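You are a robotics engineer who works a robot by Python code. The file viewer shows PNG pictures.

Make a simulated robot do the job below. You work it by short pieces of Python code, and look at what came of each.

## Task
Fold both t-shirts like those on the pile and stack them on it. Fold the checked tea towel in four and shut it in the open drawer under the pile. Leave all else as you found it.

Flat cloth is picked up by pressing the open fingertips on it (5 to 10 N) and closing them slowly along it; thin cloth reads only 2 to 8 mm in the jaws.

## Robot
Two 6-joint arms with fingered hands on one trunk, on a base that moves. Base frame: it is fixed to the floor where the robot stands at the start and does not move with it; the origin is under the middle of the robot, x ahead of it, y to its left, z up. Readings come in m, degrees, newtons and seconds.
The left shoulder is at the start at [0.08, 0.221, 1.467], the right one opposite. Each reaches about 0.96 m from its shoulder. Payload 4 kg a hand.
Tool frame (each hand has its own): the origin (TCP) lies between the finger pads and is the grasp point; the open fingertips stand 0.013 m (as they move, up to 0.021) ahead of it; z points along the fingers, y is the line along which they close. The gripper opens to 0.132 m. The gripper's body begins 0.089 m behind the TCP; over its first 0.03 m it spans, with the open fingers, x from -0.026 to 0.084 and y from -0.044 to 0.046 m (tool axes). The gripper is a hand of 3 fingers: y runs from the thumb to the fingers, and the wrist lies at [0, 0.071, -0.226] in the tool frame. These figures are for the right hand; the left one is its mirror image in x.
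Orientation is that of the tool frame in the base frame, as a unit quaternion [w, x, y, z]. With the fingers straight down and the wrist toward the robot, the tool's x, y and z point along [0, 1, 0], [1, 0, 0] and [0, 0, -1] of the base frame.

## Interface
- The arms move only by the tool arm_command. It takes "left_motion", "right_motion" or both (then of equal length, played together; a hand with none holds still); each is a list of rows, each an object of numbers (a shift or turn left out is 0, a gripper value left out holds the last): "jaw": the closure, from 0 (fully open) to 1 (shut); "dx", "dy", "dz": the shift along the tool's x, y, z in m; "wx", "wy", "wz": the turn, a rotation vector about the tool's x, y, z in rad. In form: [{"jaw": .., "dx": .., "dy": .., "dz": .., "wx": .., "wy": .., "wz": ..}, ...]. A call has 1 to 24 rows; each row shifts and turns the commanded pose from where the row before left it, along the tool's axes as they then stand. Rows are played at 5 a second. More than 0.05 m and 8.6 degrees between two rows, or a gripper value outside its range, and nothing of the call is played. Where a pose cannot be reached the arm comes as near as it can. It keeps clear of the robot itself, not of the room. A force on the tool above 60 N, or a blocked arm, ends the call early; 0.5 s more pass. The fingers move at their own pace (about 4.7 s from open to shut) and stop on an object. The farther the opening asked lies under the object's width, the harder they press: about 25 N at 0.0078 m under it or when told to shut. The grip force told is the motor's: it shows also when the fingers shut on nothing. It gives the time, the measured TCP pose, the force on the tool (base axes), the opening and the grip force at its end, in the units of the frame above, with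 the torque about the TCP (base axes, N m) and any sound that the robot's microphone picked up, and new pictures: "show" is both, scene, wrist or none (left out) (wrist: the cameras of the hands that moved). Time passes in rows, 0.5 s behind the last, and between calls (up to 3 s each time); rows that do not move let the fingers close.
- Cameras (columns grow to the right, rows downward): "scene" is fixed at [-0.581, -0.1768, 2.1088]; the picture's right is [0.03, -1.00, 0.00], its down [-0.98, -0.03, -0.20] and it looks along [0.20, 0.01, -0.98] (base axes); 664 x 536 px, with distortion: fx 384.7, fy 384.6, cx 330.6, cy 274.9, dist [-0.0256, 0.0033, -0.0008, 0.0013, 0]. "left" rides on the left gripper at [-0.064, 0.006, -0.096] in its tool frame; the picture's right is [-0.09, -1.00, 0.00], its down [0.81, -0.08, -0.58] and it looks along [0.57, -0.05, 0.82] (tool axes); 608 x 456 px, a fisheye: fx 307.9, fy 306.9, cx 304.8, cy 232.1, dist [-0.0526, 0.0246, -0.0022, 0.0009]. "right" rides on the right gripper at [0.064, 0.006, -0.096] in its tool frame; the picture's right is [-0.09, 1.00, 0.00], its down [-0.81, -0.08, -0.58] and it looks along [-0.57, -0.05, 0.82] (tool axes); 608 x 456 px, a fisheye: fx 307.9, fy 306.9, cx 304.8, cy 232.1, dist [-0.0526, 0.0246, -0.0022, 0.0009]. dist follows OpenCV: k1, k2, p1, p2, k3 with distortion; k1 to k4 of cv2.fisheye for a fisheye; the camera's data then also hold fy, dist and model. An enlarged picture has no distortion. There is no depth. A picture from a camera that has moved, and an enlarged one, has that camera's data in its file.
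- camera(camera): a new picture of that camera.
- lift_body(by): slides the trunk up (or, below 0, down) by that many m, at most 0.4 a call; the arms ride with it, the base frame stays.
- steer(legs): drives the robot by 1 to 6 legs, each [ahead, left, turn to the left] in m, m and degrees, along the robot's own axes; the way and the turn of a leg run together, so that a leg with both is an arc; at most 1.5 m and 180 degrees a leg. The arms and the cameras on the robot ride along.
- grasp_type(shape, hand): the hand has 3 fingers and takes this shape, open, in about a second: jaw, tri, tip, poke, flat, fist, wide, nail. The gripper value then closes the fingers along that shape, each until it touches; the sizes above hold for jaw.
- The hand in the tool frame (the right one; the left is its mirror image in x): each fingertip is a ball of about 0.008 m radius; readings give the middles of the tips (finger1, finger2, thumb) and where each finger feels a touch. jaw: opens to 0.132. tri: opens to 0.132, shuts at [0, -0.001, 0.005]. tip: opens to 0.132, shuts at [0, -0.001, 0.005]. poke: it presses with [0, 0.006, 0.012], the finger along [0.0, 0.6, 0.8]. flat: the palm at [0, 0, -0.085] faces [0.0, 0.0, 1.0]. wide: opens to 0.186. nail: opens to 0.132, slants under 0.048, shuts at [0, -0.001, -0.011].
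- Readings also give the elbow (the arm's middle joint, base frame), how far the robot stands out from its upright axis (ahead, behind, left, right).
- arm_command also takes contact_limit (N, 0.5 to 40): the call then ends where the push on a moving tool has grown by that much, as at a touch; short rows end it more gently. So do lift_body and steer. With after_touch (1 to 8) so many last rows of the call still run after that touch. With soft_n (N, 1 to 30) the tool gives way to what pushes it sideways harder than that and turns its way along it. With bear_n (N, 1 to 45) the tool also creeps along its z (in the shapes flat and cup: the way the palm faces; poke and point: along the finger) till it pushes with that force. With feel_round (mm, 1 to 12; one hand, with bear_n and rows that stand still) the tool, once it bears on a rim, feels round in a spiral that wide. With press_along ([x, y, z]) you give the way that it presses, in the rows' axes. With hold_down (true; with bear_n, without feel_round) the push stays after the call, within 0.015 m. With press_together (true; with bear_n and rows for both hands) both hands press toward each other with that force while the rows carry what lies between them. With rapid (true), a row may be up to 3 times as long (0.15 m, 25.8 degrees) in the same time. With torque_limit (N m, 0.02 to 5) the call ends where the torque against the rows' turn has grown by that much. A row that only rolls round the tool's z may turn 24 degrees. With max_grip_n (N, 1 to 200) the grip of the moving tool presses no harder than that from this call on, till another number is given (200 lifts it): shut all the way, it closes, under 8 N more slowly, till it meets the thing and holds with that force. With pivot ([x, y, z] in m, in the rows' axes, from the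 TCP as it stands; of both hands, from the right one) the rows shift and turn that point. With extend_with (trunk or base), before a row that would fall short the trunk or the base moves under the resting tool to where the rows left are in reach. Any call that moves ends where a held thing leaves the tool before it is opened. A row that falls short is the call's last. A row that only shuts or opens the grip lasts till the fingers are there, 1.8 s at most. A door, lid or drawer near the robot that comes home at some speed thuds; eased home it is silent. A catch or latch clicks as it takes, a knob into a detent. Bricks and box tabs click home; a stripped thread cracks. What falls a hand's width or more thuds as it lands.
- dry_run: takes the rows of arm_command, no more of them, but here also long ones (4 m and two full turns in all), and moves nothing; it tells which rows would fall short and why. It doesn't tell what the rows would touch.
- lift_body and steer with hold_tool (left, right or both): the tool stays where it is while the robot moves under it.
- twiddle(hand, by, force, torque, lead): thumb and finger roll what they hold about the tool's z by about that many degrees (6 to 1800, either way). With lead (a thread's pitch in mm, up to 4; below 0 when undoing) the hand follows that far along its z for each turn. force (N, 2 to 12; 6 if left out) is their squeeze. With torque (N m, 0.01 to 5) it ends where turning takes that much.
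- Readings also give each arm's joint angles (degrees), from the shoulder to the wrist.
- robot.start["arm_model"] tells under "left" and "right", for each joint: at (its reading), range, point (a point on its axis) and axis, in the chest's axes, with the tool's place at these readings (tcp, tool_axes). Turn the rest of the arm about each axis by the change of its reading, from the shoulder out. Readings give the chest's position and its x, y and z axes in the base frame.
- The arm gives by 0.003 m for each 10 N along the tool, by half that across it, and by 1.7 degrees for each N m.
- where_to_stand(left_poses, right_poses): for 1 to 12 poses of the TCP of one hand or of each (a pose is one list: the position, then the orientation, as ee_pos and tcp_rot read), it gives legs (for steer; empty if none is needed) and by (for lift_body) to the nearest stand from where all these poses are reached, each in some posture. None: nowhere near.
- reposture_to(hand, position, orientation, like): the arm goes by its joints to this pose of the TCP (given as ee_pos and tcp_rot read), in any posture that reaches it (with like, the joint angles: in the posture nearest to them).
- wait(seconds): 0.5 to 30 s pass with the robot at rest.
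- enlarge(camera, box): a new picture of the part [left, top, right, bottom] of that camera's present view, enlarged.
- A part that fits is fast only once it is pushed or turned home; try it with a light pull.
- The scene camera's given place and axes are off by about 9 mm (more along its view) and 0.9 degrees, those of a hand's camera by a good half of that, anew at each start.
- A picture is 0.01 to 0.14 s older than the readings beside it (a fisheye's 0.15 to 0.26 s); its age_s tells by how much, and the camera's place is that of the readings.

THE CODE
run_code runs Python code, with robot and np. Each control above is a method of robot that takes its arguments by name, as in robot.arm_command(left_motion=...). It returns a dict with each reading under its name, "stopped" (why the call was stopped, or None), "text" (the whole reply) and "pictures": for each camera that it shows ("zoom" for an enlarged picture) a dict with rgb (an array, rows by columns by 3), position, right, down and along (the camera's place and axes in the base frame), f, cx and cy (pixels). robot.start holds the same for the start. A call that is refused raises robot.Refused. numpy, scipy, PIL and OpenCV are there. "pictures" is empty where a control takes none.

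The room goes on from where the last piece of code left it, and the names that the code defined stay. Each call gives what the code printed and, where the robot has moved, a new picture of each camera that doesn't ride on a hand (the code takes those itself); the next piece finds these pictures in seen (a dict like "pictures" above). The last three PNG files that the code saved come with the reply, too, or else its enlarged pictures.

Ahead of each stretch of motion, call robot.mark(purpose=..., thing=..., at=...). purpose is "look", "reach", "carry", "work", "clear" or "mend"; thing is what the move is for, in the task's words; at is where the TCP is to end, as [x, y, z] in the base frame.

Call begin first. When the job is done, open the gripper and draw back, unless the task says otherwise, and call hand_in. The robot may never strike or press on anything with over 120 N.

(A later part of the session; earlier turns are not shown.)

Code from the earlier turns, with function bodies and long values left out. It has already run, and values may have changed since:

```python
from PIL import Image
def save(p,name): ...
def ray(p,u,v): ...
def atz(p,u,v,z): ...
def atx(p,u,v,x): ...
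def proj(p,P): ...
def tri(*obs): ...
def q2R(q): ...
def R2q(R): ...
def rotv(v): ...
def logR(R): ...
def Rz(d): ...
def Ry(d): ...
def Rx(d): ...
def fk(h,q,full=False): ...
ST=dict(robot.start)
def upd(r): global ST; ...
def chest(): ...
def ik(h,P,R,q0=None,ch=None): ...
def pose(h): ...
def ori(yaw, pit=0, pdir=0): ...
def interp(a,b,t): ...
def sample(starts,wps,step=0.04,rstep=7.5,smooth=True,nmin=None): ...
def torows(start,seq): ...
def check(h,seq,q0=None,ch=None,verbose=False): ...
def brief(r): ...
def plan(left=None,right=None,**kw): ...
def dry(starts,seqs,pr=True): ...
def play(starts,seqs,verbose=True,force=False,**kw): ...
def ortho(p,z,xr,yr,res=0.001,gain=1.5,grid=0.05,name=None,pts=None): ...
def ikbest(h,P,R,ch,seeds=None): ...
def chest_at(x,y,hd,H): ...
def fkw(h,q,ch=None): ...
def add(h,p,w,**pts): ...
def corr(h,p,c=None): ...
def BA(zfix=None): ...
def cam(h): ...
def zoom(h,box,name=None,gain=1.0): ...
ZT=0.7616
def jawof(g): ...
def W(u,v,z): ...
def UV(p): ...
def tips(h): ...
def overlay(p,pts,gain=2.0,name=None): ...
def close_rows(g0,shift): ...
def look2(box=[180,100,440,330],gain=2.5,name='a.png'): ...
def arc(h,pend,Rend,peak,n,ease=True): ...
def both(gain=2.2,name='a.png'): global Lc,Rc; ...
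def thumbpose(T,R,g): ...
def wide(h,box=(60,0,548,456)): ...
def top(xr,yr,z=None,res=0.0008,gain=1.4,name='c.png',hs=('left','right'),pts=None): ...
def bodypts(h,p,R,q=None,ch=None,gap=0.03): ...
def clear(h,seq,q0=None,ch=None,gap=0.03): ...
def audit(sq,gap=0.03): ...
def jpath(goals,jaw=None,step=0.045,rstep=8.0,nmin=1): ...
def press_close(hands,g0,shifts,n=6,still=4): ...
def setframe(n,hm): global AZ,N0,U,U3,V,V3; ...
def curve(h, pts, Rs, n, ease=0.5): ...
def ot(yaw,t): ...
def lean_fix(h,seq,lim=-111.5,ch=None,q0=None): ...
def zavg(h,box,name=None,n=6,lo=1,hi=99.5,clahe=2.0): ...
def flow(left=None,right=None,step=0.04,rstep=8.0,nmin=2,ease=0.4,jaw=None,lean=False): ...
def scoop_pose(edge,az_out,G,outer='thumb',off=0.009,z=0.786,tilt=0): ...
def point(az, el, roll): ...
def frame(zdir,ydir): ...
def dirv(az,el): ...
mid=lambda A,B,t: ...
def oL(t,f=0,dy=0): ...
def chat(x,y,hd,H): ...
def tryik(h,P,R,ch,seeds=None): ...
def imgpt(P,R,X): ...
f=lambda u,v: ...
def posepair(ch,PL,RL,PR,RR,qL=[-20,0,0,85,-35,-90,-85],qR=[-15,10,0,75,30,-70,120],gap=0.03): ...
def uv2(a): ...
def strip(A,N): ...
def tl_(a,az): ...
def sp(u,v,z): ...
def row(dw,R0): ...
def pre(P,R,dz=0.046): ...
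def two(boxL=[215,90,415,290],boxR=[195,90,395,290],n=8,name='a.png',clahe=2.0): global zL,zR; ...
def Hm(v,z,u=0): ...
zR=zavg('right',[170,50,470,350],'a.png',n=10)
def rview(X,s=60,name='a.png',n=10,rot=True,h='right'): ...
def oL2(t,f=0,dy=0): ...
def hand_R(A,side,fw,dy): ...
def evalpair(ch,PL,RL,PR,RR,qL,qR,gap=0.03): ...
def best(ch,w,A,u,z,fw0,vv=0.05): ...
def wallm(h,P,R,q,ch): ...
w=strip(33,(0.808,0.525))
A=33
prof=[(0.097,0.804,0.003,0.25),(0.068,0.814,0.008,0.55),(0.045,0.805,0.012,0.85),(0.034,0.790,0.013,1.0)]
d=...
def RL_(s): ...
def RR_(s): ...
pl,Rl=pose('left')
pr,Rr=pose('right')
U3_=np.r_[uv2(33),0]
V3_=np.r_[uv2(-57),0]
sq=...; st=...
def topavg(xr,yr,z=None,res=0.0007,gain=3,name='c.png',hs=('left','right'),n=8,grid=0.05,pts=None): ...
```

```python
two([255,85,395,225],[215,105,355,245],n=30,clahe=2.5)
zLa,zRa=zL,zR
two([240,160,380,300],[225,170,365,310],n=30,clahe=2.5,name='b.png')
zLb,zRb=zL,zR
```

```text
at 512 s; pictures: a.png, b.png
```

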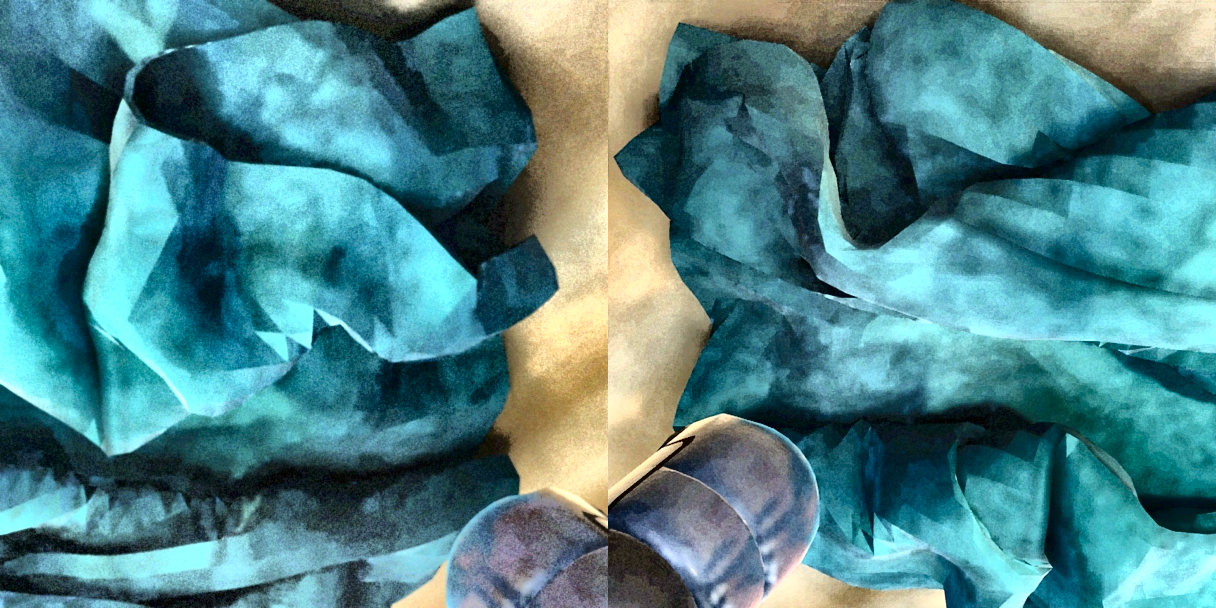

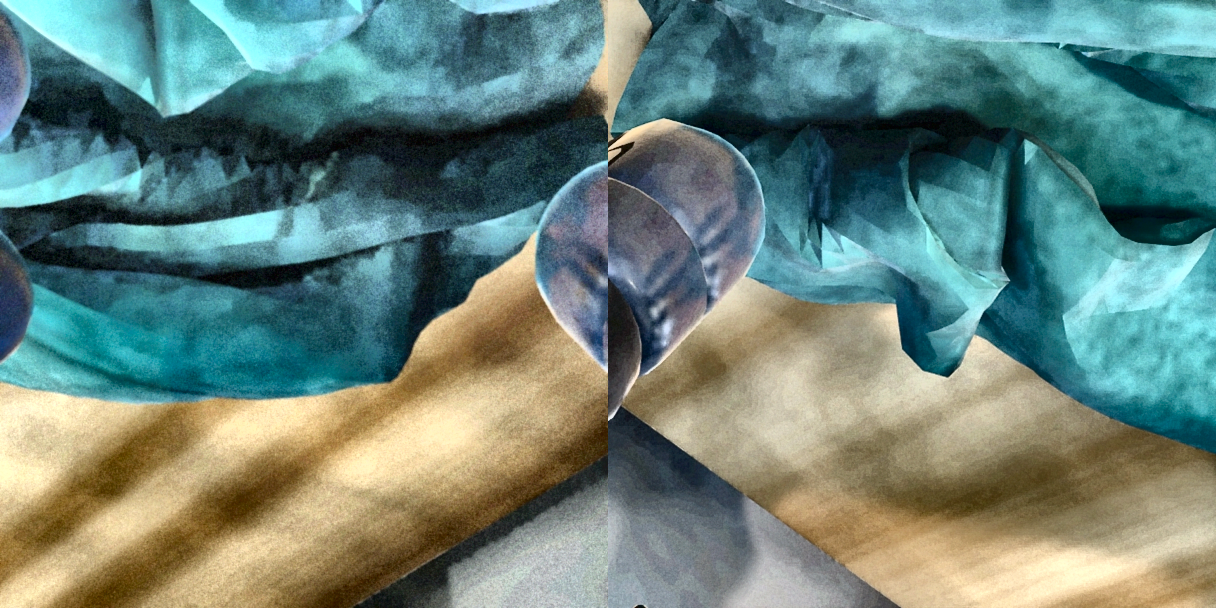

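```python
A=32;w=strip(A,(0.828,0.55))
RLn=tl_(4,A-90)@ori(-158,4,A);RRn=tl_(-4,A-90)@ori(-122,4,A)
robot.mark(purpose='reach',thing='teal t-shirt: both shoulders',at=w(0.02,-0.052,0.78).tolist())
st,sq=flow(left=[(w(0.025,-0.058,0.855),RLn)],right=[(w(0.025,0.058,0.855),RRn)],jaw={'left':0.04,'right':0.04},step=0.04)
audit(sq,0.04);print(check('left',sq['left']),check('right',sq['right']))
r=play(st,sq)
two([170,40,470,340],[140,40,440,340],n=10,clahe=2.5)
topavg((0.74,1.06),(0.44,0.74),gain=2.5,res=0.0005,grid=0.02)
```

```text
left 8 {'wall': 0.053, 'far': 0.184, 'sill': 0.16, 'top': 0.121, 'ik': 0.0} [ -49.   -8.    0.  115.  -31.  -74. -131.]
right 8 {'wall': 0.183, 'far': 0.085, 'sill': 0.081, 'top': 0.12, 'ik': 0.0} [ -3. -19.   0. 124.  26. -68. 146.]
between 0.054
(0.0, np.float64(5.0), array([ -49.,   -8.,    0.,  115.,  -31.,  -74., -131.]), array([ -49.,   -8.,    0.,   89.,  -31.,  -74., -138.]), array([ -24.,   16.,    0.,  115.,  -21.,  -60., -131.])) (0.0, np.float64(6.4), array([ -3., -19.,   0., 124.,  26., -68., 146.]), array([ -4., -19.,   0.,  88.,  26., -68., 146.]), array([ -3.,  16.,   0., 124.,  27., -60., 155.]))
t=514.3 stopped=None
 left p=[0.8188, 0.611, 0.8553] F=[-0.8, -0.5, 0.0] gap=0.0412 gf=0.1 q=[-48.8, -7.4, 0.0, 114.4, -31.5, -74.9, -130.2]
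 right p=[0.8796, 0.5147, 0.8548] F=[-0.2, -1.1, 0.4] gap=0.0397 gf=0.1 q=[-2.7, -18.9, 0.0, 124.0, 26.4, -67.5, 145.8]
at 514 s; pictures: scene, a.png, c.png
```

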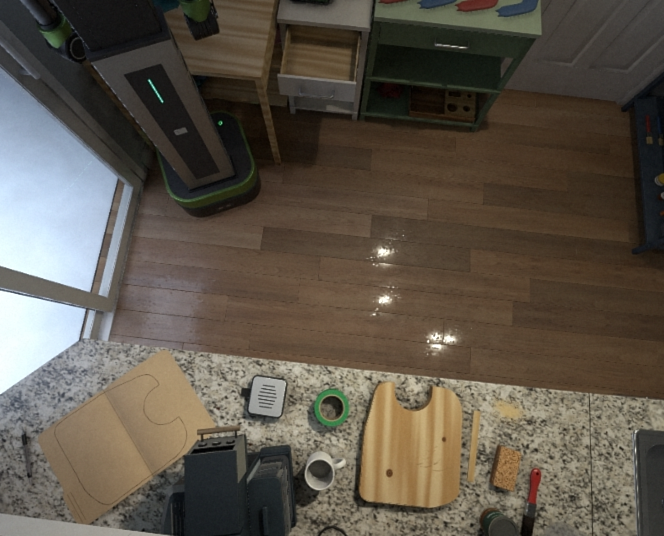

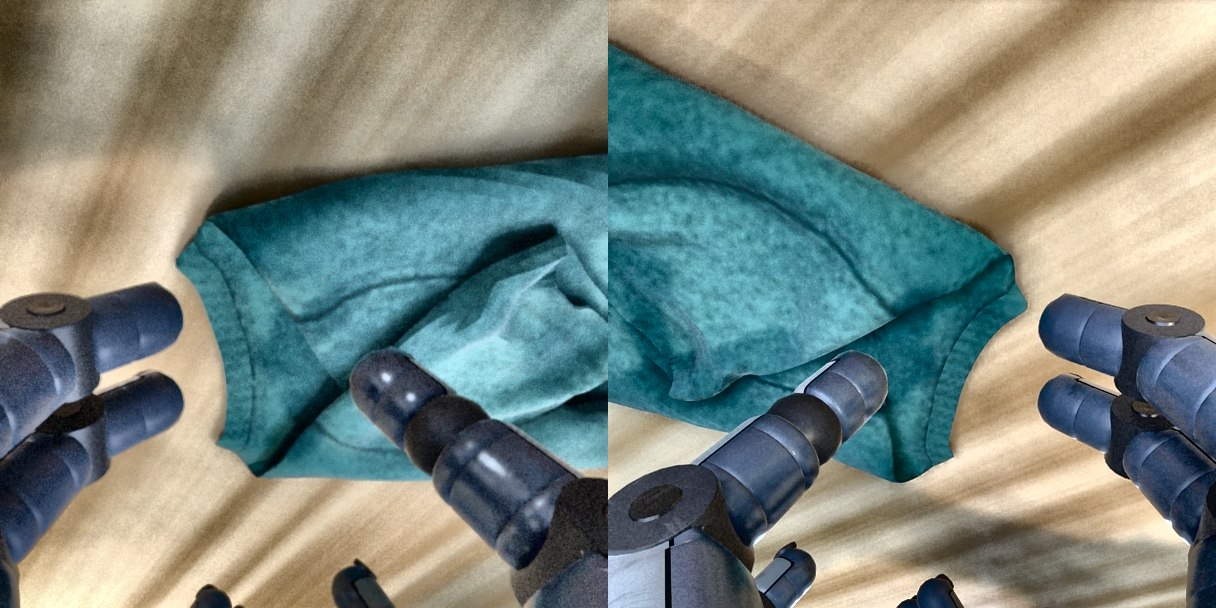

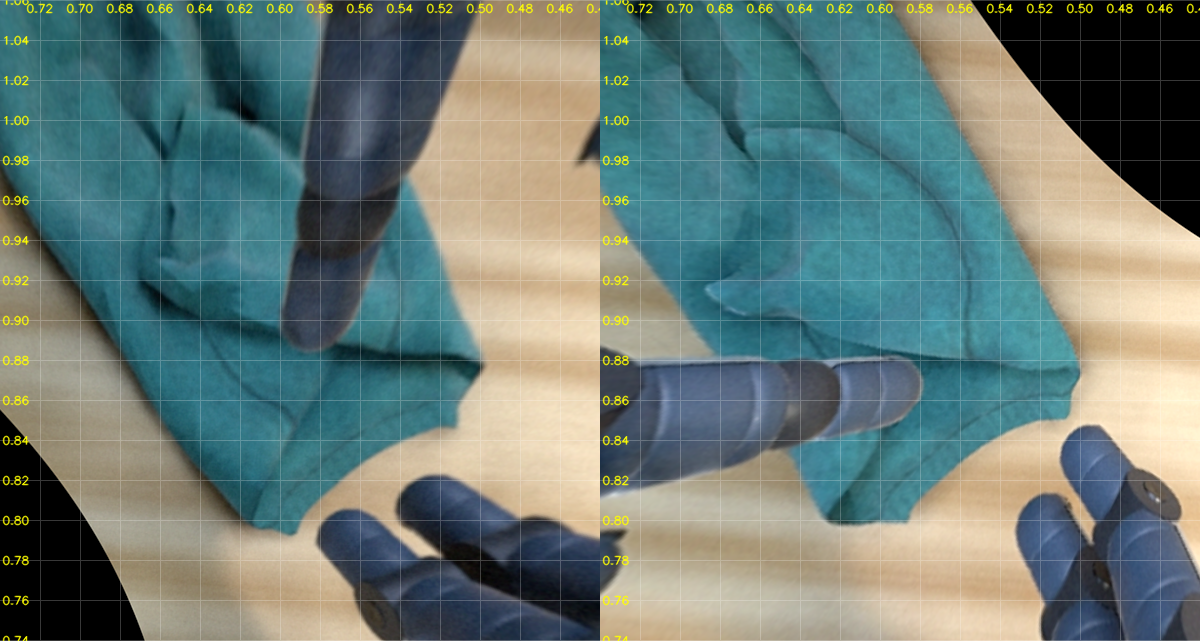

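```python
RLn=ori(-174,5,6);RRn=ori(-112,5,68)
PLn=np.array([0.8065,0.611,0.786]);PRn=np.array([0.8775,0.5135,0.786])
st,sq=flow(left=[(PLn+[0,0,0.025],RLn),(PLn,RLn)],right=[(PRn+[0,0,0.025],RRn),(PRn,RRn)],jaw={'left':0.03,'right':0.03},step=0.02)
audit(sq,0.03);print(check('left',sq['left']),check('right',sq['right']))
r=play(st,sq)
r=upd(robot.arm_command(left_motion=[{}]*6,right_motion=[{}]*6,bear_n=7));brief(r);print(tips('left'),tips('right'))
two(n=8,clahe=2.5)
```

```text
left 5 {'wall': 0.093, 'far': 0.374, 'sill': 0.373, 'top': 0.052, 'ik': 0.0} [ -48.  -11.    0.  106.  -26.  -57. -142.]
right 5 {'wall': 0.31, 'far': 0.279, 'sill': 0.276, 'top': 0.052, 'ik': 0.0} [ -1. -18.   0. 112.  34. -63. 128.]
between 0.039
(0.0, np.float64(4.6), array([ -48.,  -11.,    0.,  106.,  -26.,  -57., -142.]), array([ -49.,  -11.,    0.,  106.,  -30.,  -73., -143.]), array([ -48.,   -8.,    0.,  114.,  -25.,  -57., -133.])) (0.0, np.float64(5.0), array([ -1., -18.,   0., 112.,  34., -63., 128.]), array([ -2., -19.,   0., 112.,  28., -68., 128.]), array([ -1., -18.,   0., 123.,  34., -63., 143.]))
t=515.9 stopped=None
 left p=[0.8057, 0.6108, 0.7861] F=[-0.4, -0.4, 0.5] gap=0.0307 gf=0.0 q=[-47.7, -11.4, 0.0, 106.5, -25.8, -57.6, -141.6]
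 right p=[0.8781, 0.5135, 0.7852] F=[-0.3, -0.6, 0.4] gap=0.031 gf=0.1 q=[-1.7, -18.5, 0.0, 112.3, 33.4, -62.8, 128.5]
t=517.7 stopped=None
 left p=[0.8071, 0.6109, 0.776] F=[-2.5, 1.0, 8.4] gap=0.031 gf=0.1 q=[-47.5, -11.0, 0.0, 104.4, -26.1, -56.0, -141.0]
 right p=[0.8782, 0.514, 0.7757] F=[0.0, -2.4, 8.3] gap=0.0316 gf=0.1 q=[-1.8, -18.3, 0.0, 110.4, 33.7, -61.4, 127.7]
[[0.7831 0.6193 0.7693]
 [0.7851 0.5966 0.7692]
 [0.831  0.6137 0.7746]] [[0.8806 0.4885 0.7689]
 [0.8587 0.497  0.7683]
 [0.8875 0.5361 0.7742]]
at 518 s; pictures: scene, a.png
```

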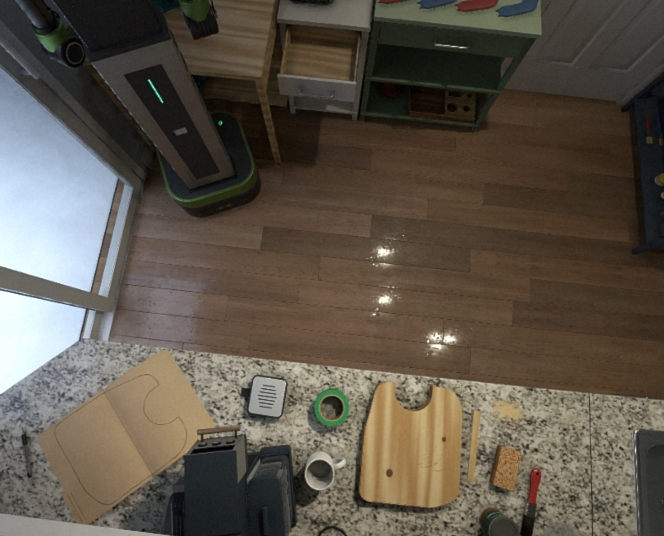

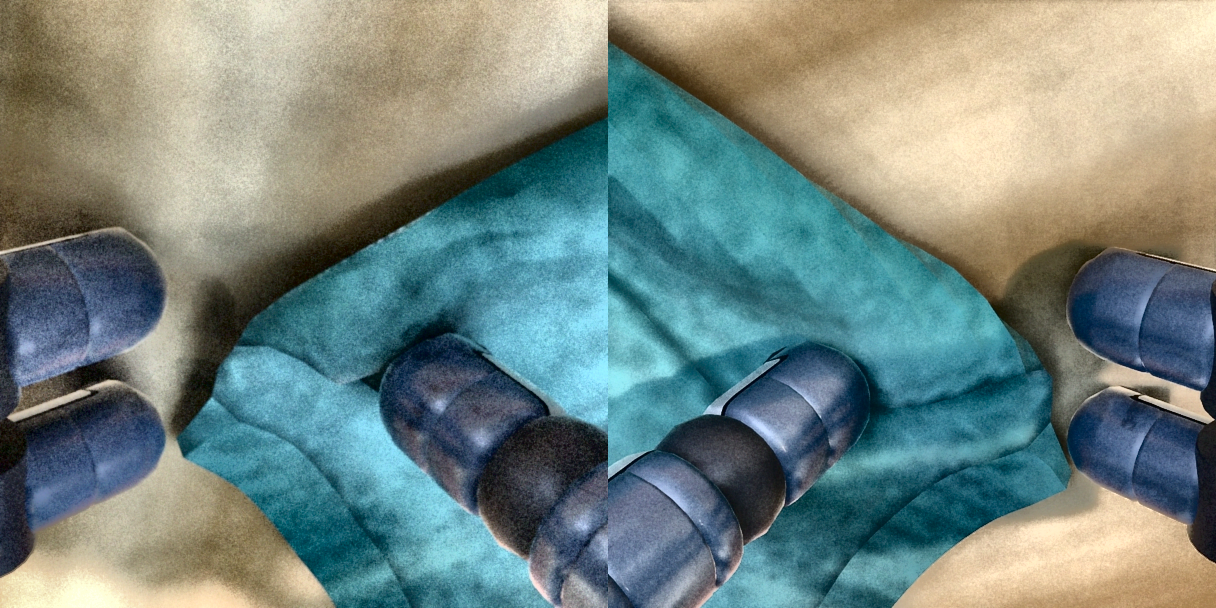

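```python
r=press_close(['left','right'],0.031,{'left':-0.009,'right':-0.009},n=7,still=0);print(ST['left_fingertips'],ST['right_fingertips'])
pl,Rl=pose('left');pr,Rr=pose('right')
def uvw(p): d=p[:2]-np.array([0.828,0.55]);return d@uv2(A),d@uv2(A-90)
print(uvw(pl),uvw(pr))
vl,vr=uvw(pl)[1],uvw(pr)[1]
arcp=[(0.035,0.805,0.1),(0.079,0.855,0.3),(0.159,0.888,0.55),(0.234,0.875,0.75),(0.299,0.84,0.9),(0.336,0.808,1.0)]
def RLa(s): return tl_(6*s,A-90)@ori(-174+18*s,5+8*s,A)
def RRa(s): return tl_(-6*s,A-90)@ori(-112-16*s,5+8*s,A)
st,sq=flow(left=[(w(u,vl-0.002,z),RLa(s)) for u,z,s in arcp],right=[(w(u,vr+0.002,z),RRa(s)) for u,z,s in arcp],step=0.025)
audit(sq,0.01);print(check('left',sq['left']),check('right',sq['right']),dry(st,sq));SQ=sq
k=[i for i,x in enumerate(sq['left']) if uvw(x[0])[0]>0.07][0]+1;print(k,len(sq['left']))
robot.mark(purpose='work',thing='teal t-shirt: fold the collar end over to the hem',at=w(0.336,vl,0.808).tolist())
r=play(st,{h:SQ[h][:k] for h in SQ})
both(name='b.png',gain=2.6)
```

```text
t=520.1 stopped=None
 left p=[0.8155, 0.6108, 0.7719] F=[-3.3, -0.5, 6.5] gap=0.0099 gf=25.3 q=[-46.9, -9.9, 0.0, 102.6, -26.0, -55.2, -141.2]
 right p=[0.8812, 0.5223, 0.7729] F=[-1.3, -2.8, 6.9] gap=0.0102 gf=24.7 q=[-3.2, -17.3, 0.0, 109.2, 33.1, -60.3, 128.8]
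[[-0.0119, 0.0074, 0.0017], [0.0115, 0.0044, 0.0007], [-0.0005, -0.0017, -0.0022]] [[0.0125, 0.0097, 0.0036], [-0.0126, 0.0057, 0.0016], [0.0002, -0.0047, -0.0011]]
(np.float64(0.021618490063423552), np.float64(-0.05818531504922571)) (np.float64(0.030437395096262074), np.float64(0.05168263712073956))
left 19 {'wall': 0.013, 'far': 0.134, 'sill': 0.143, 'top': 0.051, 'ik': 0.0} [ -21.   24.    0.   64.  -26.  -39. -141.]
right 19 {'wall': 0.14, 'far': 0.043, 'sill': 0.048, 'top': 0.052, 'ik': 0.0} [ -7.  25.   0.  62.  30. -39. 143.]
between 0.028
(0.0, np.float64(5.1), array([ -21.,   24.,    0.,   64.,  -26.,  -39., -141.]), array([ -47.,   -9.,    0.,   64.,  -27.,  -66., -151.]), array([ -21.,   24.,    0.,  110.,  -22.,  -39., -141.])) (0.0, np.float64(5.6), array([ -7.,  25.,   0.,  62.,  30., -39., 143.]), array([ -7., -18.,   0.,  62.,  24., -68., 131.]), array([ -4.,  25.,   0., 118.,  32., -39., 149.])) True
6 19
t=522.0 stopped=None
 left p=[0.8674, 0.6453, 0.8546] F=[-0.8, -0.6, -0.3] gap=0.0047 gf=24.8 q=[-41.3, -4.4, 0.0, 110.5, -25.5, -65.1, -147.7]
 right p=[0.9282, 0.5501, 0.8556] F=[-0.3, -0.9, 0.0] gap=0.0096 gf=25.2 q=[-5.1, -11.2, 0.0, 117.3, 26.7, -66.3, 141.5]
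at 522 s; pictures: scene, b.png
```

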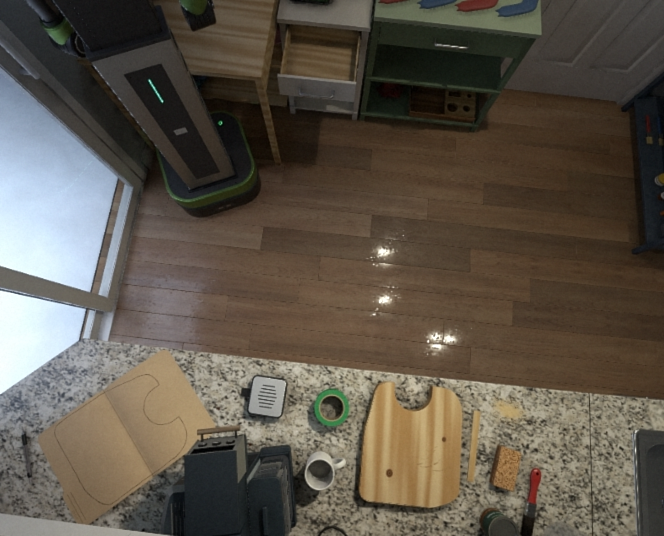

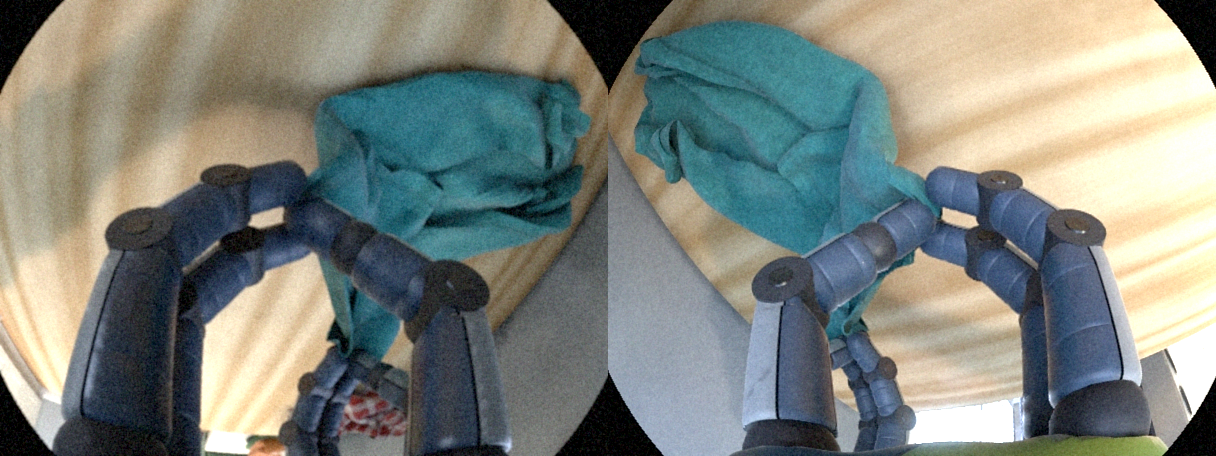

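```python
def RLa(s): return tl_(9*s*s,90)@tl_(5*s,A-90)@ori(-174+18*s,5+8*s,A)
def RRa(s): return tl_(-11*s,A-90)@ori(-112-16*s,5+8*s,A)
st,sq=flow(left=[(w(u,vl-0.002+0.002*s,z),RLa(s)) for u,z,s in arcp[2:]],right=[(w(u,vr+0.002+0.002*s,z),RRa(s)) for u,z,s in arcp[2:]],step=0.025,ease=0.3)
audit(sq,0.01);SQ=sq
k=[i for i,x in enumerate(sq['left']) if uvw(x[0])[0]>0.25][0]+1;print(k,len(sq['left']))
r=play(st,{h:SQ[h][:k] for h in SQ})
both(name='b.png',gain=3)
topavg((0.84,1.22),(0.50,0.86),gain=3.5,res=0.0006)
```

```text
left 14 {'wall': 0.031, 'far': 0.132, 'sill': 0.138, 'top': 0.061, 'ik': 0.0} [ -25.   24.    0.   62.  -41.  -41. -135.]
right 14 {'wall': 0.146, 'far': 0.037, 'sill': 0.038, 'top': 0.062, 'ik': 0.0} [ -5.  25.   0.  62.  38. -40. 140.]
between 0.037
9 14
t=524.4 stopped=None
 left p=[1.0151, 0.7369, 0.8659] F=[-0.8, -1.2, -0.1] gap=0.0028 gf=24.6 q=[-28.9, 13.3, 0.0, 89.1, -29.6, -56.1, -147.9]
 right p=[1.0765, 0.6393, 0.8663] F=[-0.3, -1.3, -0.2] gap=0.0093 gf=25.3 q=[-4.6, 11.7, 0.0, 91.4, 29.6, -56.5, 147.8]
at 524 s; pictures: scene, b.png, c.png
```

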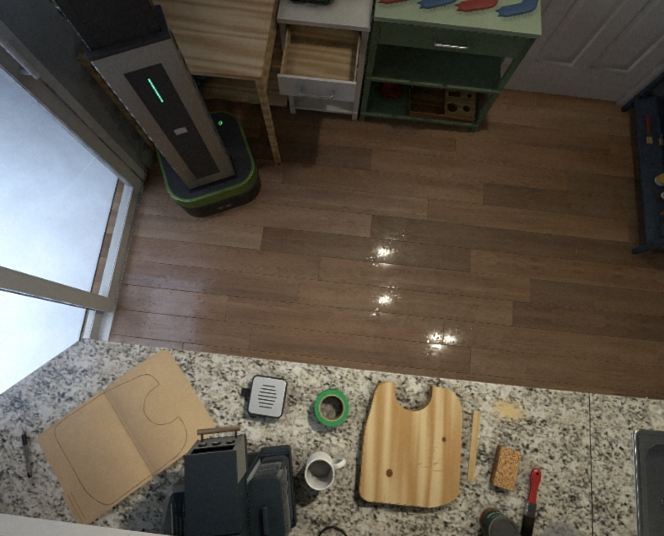

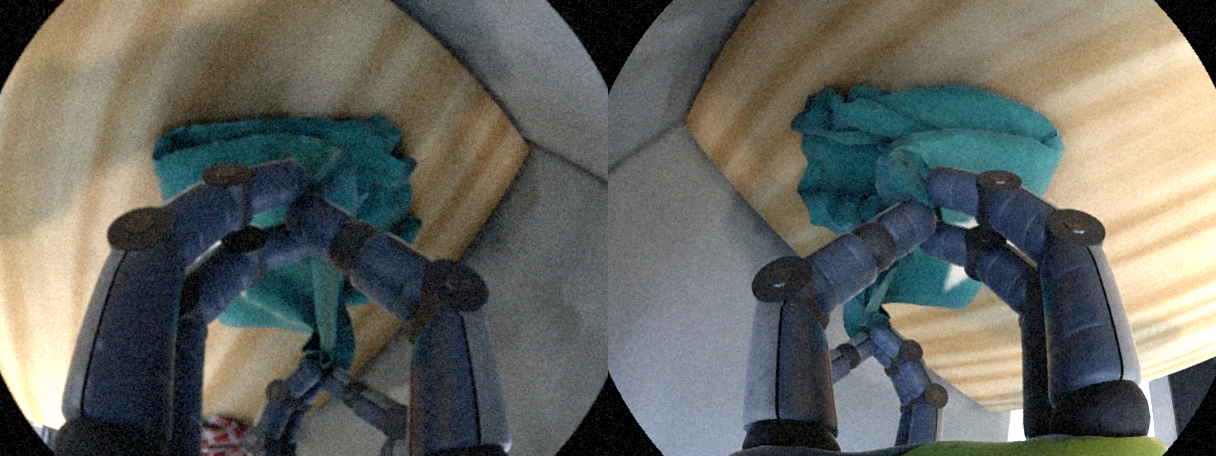

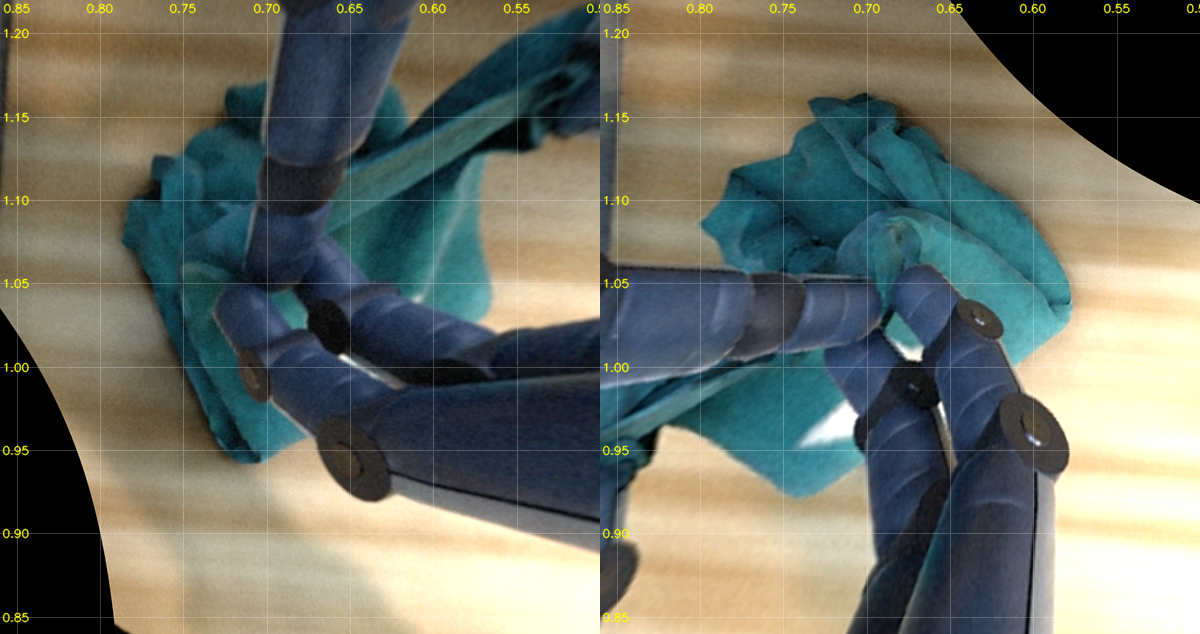

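```python
def RLb(f): return tl_(9,90)@tl_(5,A-90)@ori(-156,f,A)
def RRb(f): return tl_(-11,A-90)@ori(-128,f,A)
st,sq=flow(left=[(w(0.302,vl,0.84),RLb(13)),(w(0.340,vl,0.806),RLb(18))],right=[(w(0.304,vr+0.004,0.84),RRb(13)),(w(0.346,vr+0.004,0.806),RRb(20))],step=0.02,ease=0.3)
audit(sq,0.01)
r=play(st,sq)
g=jawof(0.026)
st,sq=plan(left=[(w(0.348,vl,0.803),RLb(20),g),(w(0.368,vl,0.803),RLb(22),g),(w(0.385,vl+0.003,0.812),RLb(24),g)],right=[(w(0.354,vr+0.004,0.803),RRb(22),g),(w(0.372,vr+0.002,0.803),RRb(26),g),(w(0.388,vr,0.812),RRb(30),g)],step=0.01)
audit(sq,0.026);print(dry(st,sq))
two([130,40,490,400],[100,40,460,400],n=8,clahe=2.5)
```

```text
left 7 {'wall': 0.033, 'far': 0.133, 'sill': 0.146, 'top': 0.053, 'ik': 0.0} [ -26.   23.    0.   62.  -50.  -37. -128.]
right 7 {'wall': 0.145, 'far': 0.039, 'sill': 0.047, 'top': 0.053, 'ik': 0.0} [ -5.  22.   0.  63.  44. -33. 132.]
between 0.049
t=527.0 stopped=None
 left p=[1.0859, 0.7791, 0.8059] F=[-1.6, -0.8, 0.0] gap=0.0028 gf=25.0 q=[-26.1, 22.5, 0.0, 62.7, -49.5, -37.7, -127.6]
 right p=[1.1506, 0.6857, 0.8051] F=[-0.1, -2.0, 0.0] gap=0.0093 gf=25.0 q=[-5.1, 22.0, 0.0, 63.3, 44.1, -33.4, 132.6]
left 5 {'wall': 0.015, 'far': 0.097, 'sill': 0.12, 'top': 0.045, 'ik': 0.0} [ -24.   28.    0.   52.  -65.  -31. -114.]
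right 5 {'wall': 0.122, 'far': 0.021, 'sill': 0.077, 'top': 0.044, 'ik': 0.0} [ -6.  26.   0.  54.  67. -22. 109.]
between 0.039
True
at 527 s; pictures: scene, a.png
```

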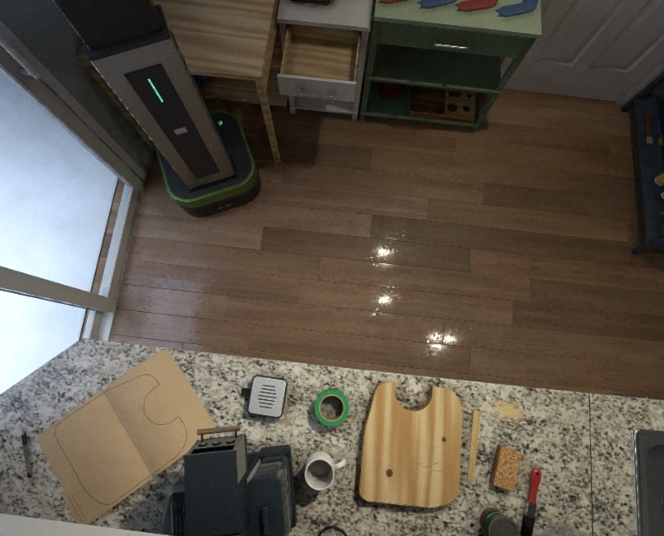

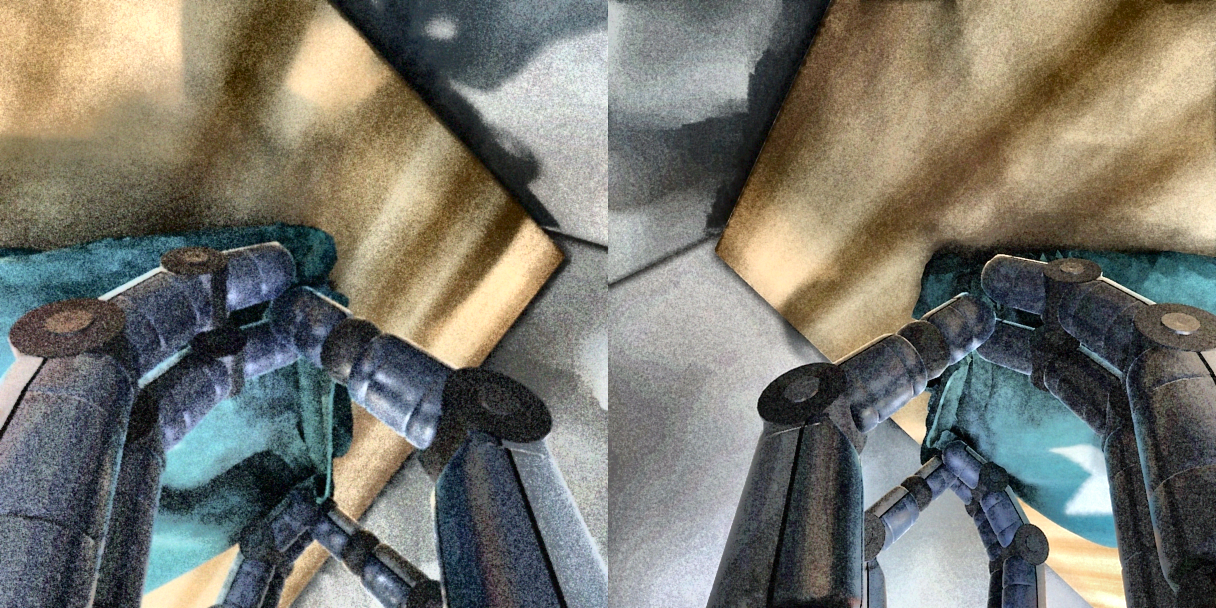

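```python
st,sq=plan(left=[(w(0.348,vl,0.803),RLb(20),g),(w(0.366,vl+0.003,0.803),RLb(22),g),(w(0.380,vl+0.008,0.812),RLb(24),g)],right=[(w(0.354,vr+0.004,0.803),RRb(22),g),(w(0.371,vr+0.003,0.803),RRb(26),g),(w(0.385,vr+0.002,0.812),RRb(30),g)],step=0.01)
audit(sq,0.026)
r=play(st,sq)
robot.mark(purpose='clear',thing='teal t-shirt',at=w(0.22,-0.08,0.93).tolist())
st,sq=flow(left=[(w(0.372,vl+0.008,0.85),RLb(22)),(w(0.22,-0.075,0.925),tl_(8,90)@ori(-150,8,A))],right=[(w(0.375,vr+0.002,0.85),RRb(28)),(w(0.26,0.075,0.925),ori(-100,12,A))],jaw={'left':0.06,'right':0.06},step=0.035)
audit(sq,0.06)
r=play(st,sq)
two([170,40,470,340],[140,40,440,340],n=14,clahe=2)
topavg((0.88,1.22),(0.52,0.86),z=ZT+0.02,gain=3.5,res=0.0006)
```

```text
left 5 {'wall': 0.022, 'far': 0.098, 'sill': 0.121, 'top': 0.045, 'ik': 0.0} [ -25.   28.    0.   52.  -65.  -32. -114.]
right 5 {'wall': 0.125, 'far': 0.022, 'sill': 0.078, 'top': 0.044, 'ik': 0.0} [ -6.  25.   0.  55.  66. -22. 109.]
between 0.036
t=528.9 stopped=None
 left p=[1.1238, 0.7945, 0.8124] F=[-1.6, -0.5, -0.5] gap=0.0264 gf=0.0 q=[-25.2, 27.2, 0.0, 53.3, -64.6, -31.6, -114.0]
 right p=[1.1831, 0.7086, 0.812] F=[0.3, -3.2, -0.6] gap=0.027 gf=0.0 q=[-6.0, 24.5, 0.0, 56.0, 65.3, -22.4, 110.3]
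left 8 {'wall': 0.023, 'far': 0.095, 'sill': 0.096, 'top': 0.071, 'ik': 0.0} [ -33.   14.    0.   99.  -37.  -75. -145.]
right 8 {'wall': 0.123, 'far': 0.025, 'sill': -0.007, 'top': 0.07, 'ik': 0.0} [ -3.  17.   0.  96.  34. -77. 125.]
between 0.035
t=531.3 stopped=None
 left p=[0.9754, 0.7305, 0.9248] F=[-0.8, -0.1, -0.1] gap=0.0595 gf=0.2 q=[-33.2, 13.4, 0.0, 99.5, -37.1, -74.6, -145.0]
 right p=[1.0884, 0.6241, 0.9248] F=[-0.4, -1.3, -0.6] gap=0.0592 gf=0.2 q=[-3.3, 16.8, 0.0, 95.9, 33.8, -77.0, 125.2]
at 531 s; pictures: scene, a.png, c.png
```

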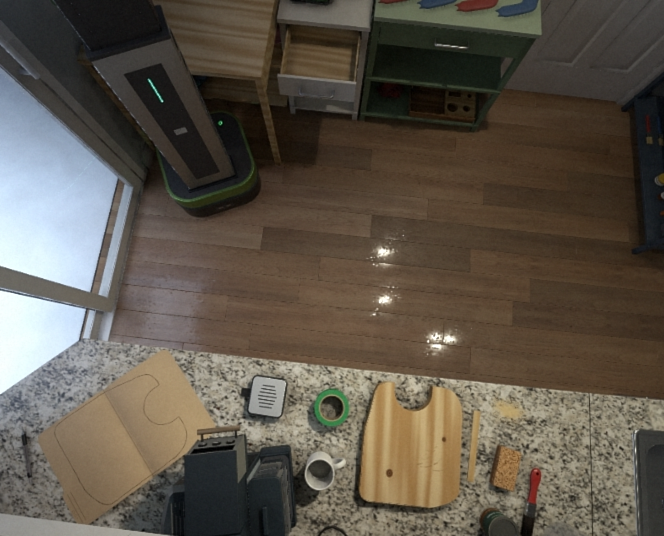

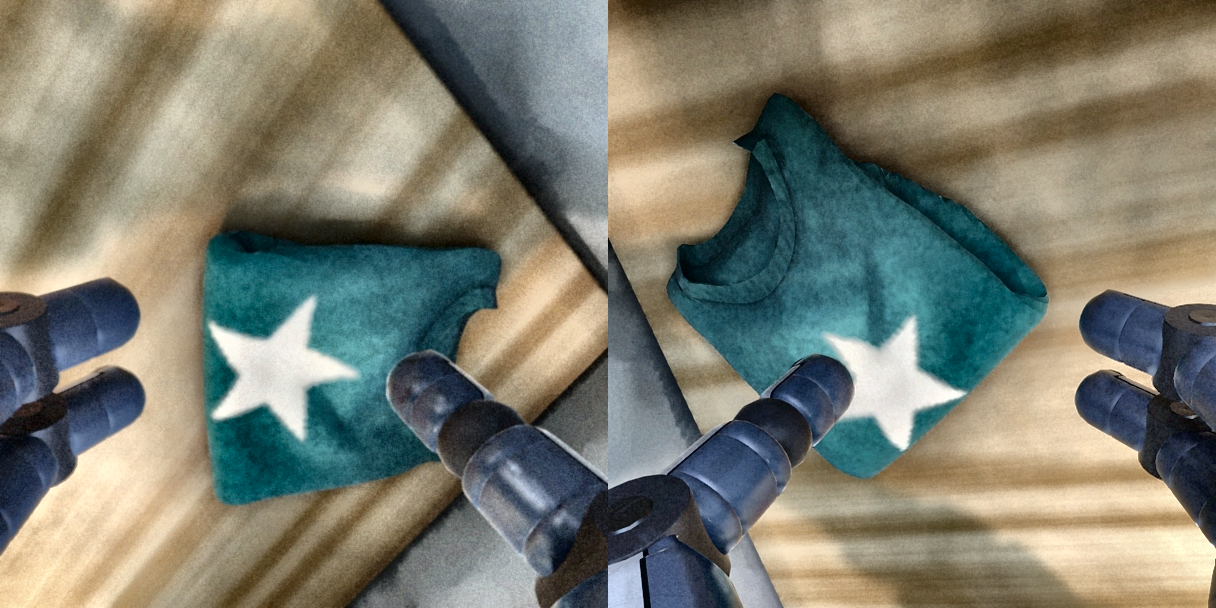

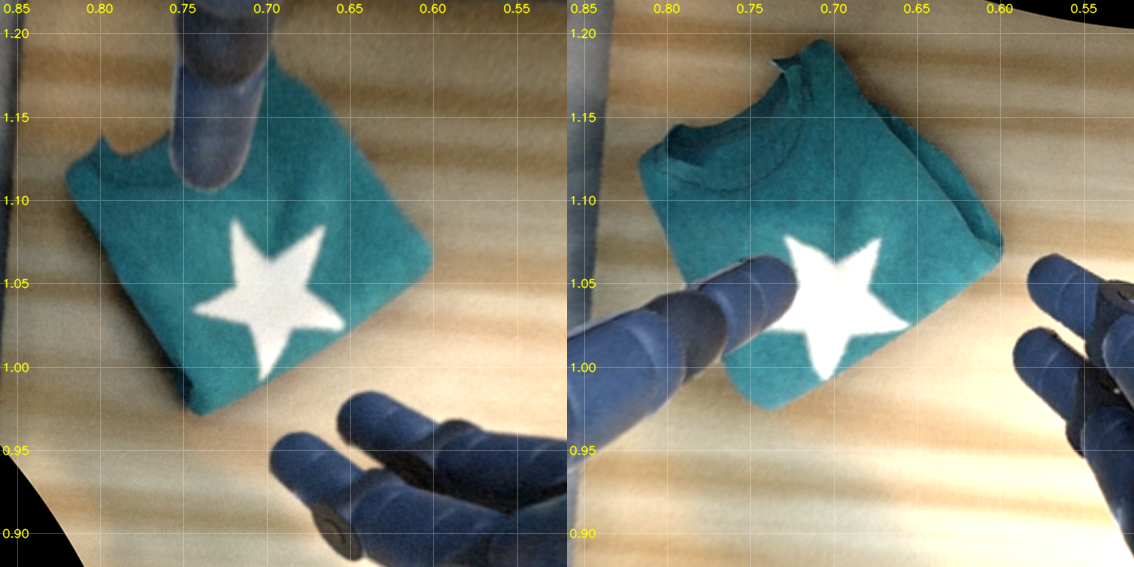

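```python
print([l for l in ST['text'].split('\n') if 'sound' in l.lower() or 'touch' in l.lower()])
for k,a,b in [('star top',(358,373),(217,333)),('star L',(316,295),(175,385)),('star R',(305,441),(306,316)),('star BL',(209,322),(294,450)),('star BR',(212,420),(359,394)),('collar L',(497,308),(73,244)),('foldL',(215,238),(255,478)),('foldR',(222,502),(440,298))]:
    print(k,tri((zL,*a),(zR,*b)))
def safe(sq,gap=0.03,lim=dict(wall=0.015,far=0.015,sill=0.005,top=0.0),pr=True):
    o={};ok=True
    for h in('left','right'):
        seq=sq[h] if h in sq else [[*pose(h),None]]
        m,q,o[h]=clear(h,seq,gap=gap)
        if h in sq:
            if pr: print(h,len(seq),m,q)
            ok&=all(m[k]>=v for k,v in lim.items()) and m['ik']<0.002
    n=max(len(v) for v in o.values());d=9
    for i in range(n):
        A_=o['left'][min(i,len(o['left'])-1)];B_=o['right'][min(i,len(o['right'])-1)]
        d=min(d,min(np.linalg.norm(a-b)-r-s for a,r in A_ for b,s in B_))
    if pr: print('between',round(d,3))
    return ok and d>0.008
def go(stsq,gap=0.03,lim=None,**kw):
    st,sq=stsq
    if not (safe(sq,gap) if lim is None else safe(sq,gap,lim)): raise RuntimeError('margins too small')
    return play(st,sq,**kw)
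```

```text
[]
star top (array([1.0809, 0.7226, 0.7924]), [0.0003, 0.0003])
star L (array([1.0448, 0.7553, 0.7843]), [0.0134, 0.0134])
star R (array([1.0795, 0.6694, 0.7925]), [0.0008, 0.0008])
star BL (array([0.9924, 0.7047, 0.7837]), [0.0008, 0.0008])
star BR (array([1.0243, 0.6533, 0.784 ]), [0.0001, 0.0001])
collar L (array([1.1468, 0.7994, 0.774 ]), [0.0008, 0.0008])
foldL (array([0.9734, 0.7418, 0.7798]), [0.0001, 0.0001])
foldR (array([1.068 , 0.597 , 0.7749]), [0.0008, 0.0008])
at 531 s; pictures: none, as the robot has not moved
```

```python
import inspect
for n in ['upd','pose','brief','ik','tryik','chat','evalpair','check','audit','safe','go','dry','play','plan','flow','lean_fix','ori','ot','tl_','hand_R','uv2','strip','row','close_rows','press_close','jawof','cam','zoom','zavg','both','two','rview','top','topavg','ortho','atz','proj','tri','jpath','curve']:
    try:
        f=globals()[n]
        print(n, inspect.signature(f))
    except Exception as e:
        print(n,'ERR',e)
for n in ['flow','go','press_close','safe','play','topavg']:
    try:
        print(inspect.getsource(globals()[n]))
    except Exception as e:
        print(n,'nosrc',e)
print(ST.keys())
```

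```text
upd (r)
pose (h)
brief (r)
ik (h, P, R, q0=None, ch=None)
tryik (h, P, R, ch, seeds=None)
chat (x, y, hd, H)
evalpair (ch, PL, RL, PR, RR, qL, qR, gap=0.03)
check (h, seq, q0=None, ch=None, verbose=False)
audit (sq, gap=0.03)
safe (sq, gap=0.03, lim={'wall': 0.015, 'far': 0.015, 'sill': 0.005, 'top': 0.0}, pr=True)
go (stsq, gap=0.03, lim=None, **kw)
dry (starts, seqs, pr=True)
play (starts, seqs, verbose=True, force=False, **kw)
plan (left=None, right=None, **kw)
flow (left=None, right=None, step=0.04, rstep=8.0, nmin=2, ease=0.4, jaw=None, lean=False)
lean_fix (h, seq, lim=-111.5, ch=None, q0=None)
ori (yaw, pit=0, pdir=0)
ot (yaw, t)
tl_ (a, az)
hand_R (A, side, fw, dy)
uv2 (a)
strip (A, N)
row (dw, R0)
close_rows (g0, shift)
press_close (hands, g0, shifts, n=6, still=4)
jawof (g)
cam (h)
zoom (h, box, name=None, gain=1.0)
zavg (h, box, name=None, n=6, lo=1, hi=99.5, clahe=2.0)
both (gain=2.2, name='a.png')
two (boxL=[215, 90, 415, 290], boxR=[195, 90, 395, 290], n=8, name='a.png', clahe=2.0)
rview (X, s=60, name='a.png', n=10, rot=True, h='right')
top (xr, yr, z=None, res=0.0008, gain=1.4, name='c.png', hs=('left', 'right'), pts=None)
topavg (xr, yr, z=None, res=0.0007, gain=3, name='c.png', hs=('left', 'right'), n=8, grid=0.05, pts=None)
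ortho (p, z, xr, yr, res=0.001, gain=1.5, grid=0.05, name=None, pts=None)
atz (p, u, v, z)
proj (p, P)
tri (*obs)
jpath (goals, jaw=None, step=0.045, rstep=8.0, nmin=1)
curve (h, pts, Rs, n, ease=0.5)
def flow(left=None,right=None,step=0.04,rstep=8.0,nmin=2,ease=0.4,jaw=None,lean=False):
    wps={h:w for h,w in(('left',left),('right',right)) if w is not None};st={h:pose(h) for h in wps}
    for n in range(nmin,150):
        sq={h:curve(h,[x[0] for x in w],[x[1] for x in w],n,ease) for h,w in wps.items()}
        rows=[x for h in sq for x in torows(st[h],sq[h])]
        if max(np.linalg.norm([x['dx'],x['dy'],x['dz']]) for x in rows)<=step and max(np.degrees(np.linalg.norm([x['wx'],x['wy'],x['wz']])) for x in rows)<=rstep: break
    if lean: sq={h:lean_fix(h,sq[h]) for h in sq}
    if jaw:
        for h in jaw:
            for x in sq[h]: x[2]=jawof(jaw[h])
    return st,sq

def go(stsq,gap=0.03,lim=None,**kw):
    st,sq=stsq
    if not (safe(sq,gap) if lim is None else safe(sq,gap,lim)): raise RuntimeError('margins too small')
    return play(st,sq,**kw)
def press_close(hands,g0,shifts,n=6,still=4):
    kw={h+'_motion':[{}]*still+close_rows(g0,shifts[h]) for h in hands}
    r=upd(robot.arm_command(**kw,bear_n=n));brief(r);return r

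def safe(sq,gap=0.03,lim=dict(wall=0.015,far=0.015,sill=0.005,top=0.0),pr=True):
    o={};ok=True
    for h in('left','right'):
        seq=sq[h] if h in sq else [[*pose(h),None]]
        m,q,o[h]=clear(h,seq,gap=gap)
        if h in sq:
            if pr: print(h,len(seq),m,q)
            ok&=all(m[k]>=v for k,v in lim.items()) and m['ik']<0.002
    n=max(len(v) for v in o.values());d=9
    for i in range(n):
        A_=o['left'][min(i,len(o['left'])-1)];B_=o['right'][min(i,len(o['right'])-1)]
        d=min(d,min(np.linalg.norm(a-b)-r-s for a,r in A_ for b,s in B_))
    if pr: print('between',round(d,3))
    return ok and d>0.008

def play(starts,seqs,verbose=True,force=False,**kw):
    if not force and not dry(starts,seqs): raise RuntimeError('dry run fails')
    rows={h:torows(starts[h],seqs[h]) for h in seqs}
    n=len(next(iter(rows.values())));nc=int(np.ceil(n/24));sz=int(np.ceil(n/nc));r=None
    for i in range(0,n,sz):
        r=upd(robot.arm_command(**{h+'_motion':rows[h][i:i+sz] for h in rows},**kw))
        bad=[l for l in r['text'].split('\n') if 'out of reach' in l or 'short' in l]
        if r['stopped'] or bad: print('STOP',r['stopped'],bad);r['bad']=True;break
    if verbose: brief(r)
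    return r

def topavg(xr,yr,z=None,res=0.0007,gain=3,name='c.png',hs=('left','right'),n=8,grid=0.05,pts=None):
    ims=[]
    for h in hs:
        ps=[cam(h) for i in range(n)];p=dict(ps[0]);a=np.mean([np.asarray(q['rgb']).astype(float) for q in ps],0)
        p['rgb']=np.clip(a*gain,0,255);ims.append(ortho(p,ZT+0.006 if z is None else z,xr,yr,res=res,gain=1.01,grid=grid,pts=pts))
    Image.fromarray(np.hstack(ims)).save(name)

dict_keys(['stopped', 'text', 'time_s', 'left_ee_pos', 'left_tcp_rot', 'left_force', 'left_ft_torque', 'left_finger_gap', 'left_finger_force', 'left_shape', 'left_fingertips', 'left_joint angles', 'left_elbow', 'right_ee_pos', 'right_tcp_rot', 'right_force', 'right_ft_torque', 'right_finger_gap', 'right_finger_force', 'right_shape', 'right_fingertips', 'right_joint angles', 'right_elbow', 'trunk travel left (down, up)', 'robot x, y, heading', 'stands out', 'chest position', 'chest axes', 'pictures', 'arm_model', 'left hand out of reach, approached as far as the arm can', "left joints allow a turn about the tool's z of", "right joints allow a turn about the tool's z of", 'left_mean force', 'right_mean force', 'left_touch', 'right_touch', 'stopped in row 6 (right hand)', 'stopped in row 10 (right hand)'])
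at 531 s; pictures: none, as the robot has not moved
```

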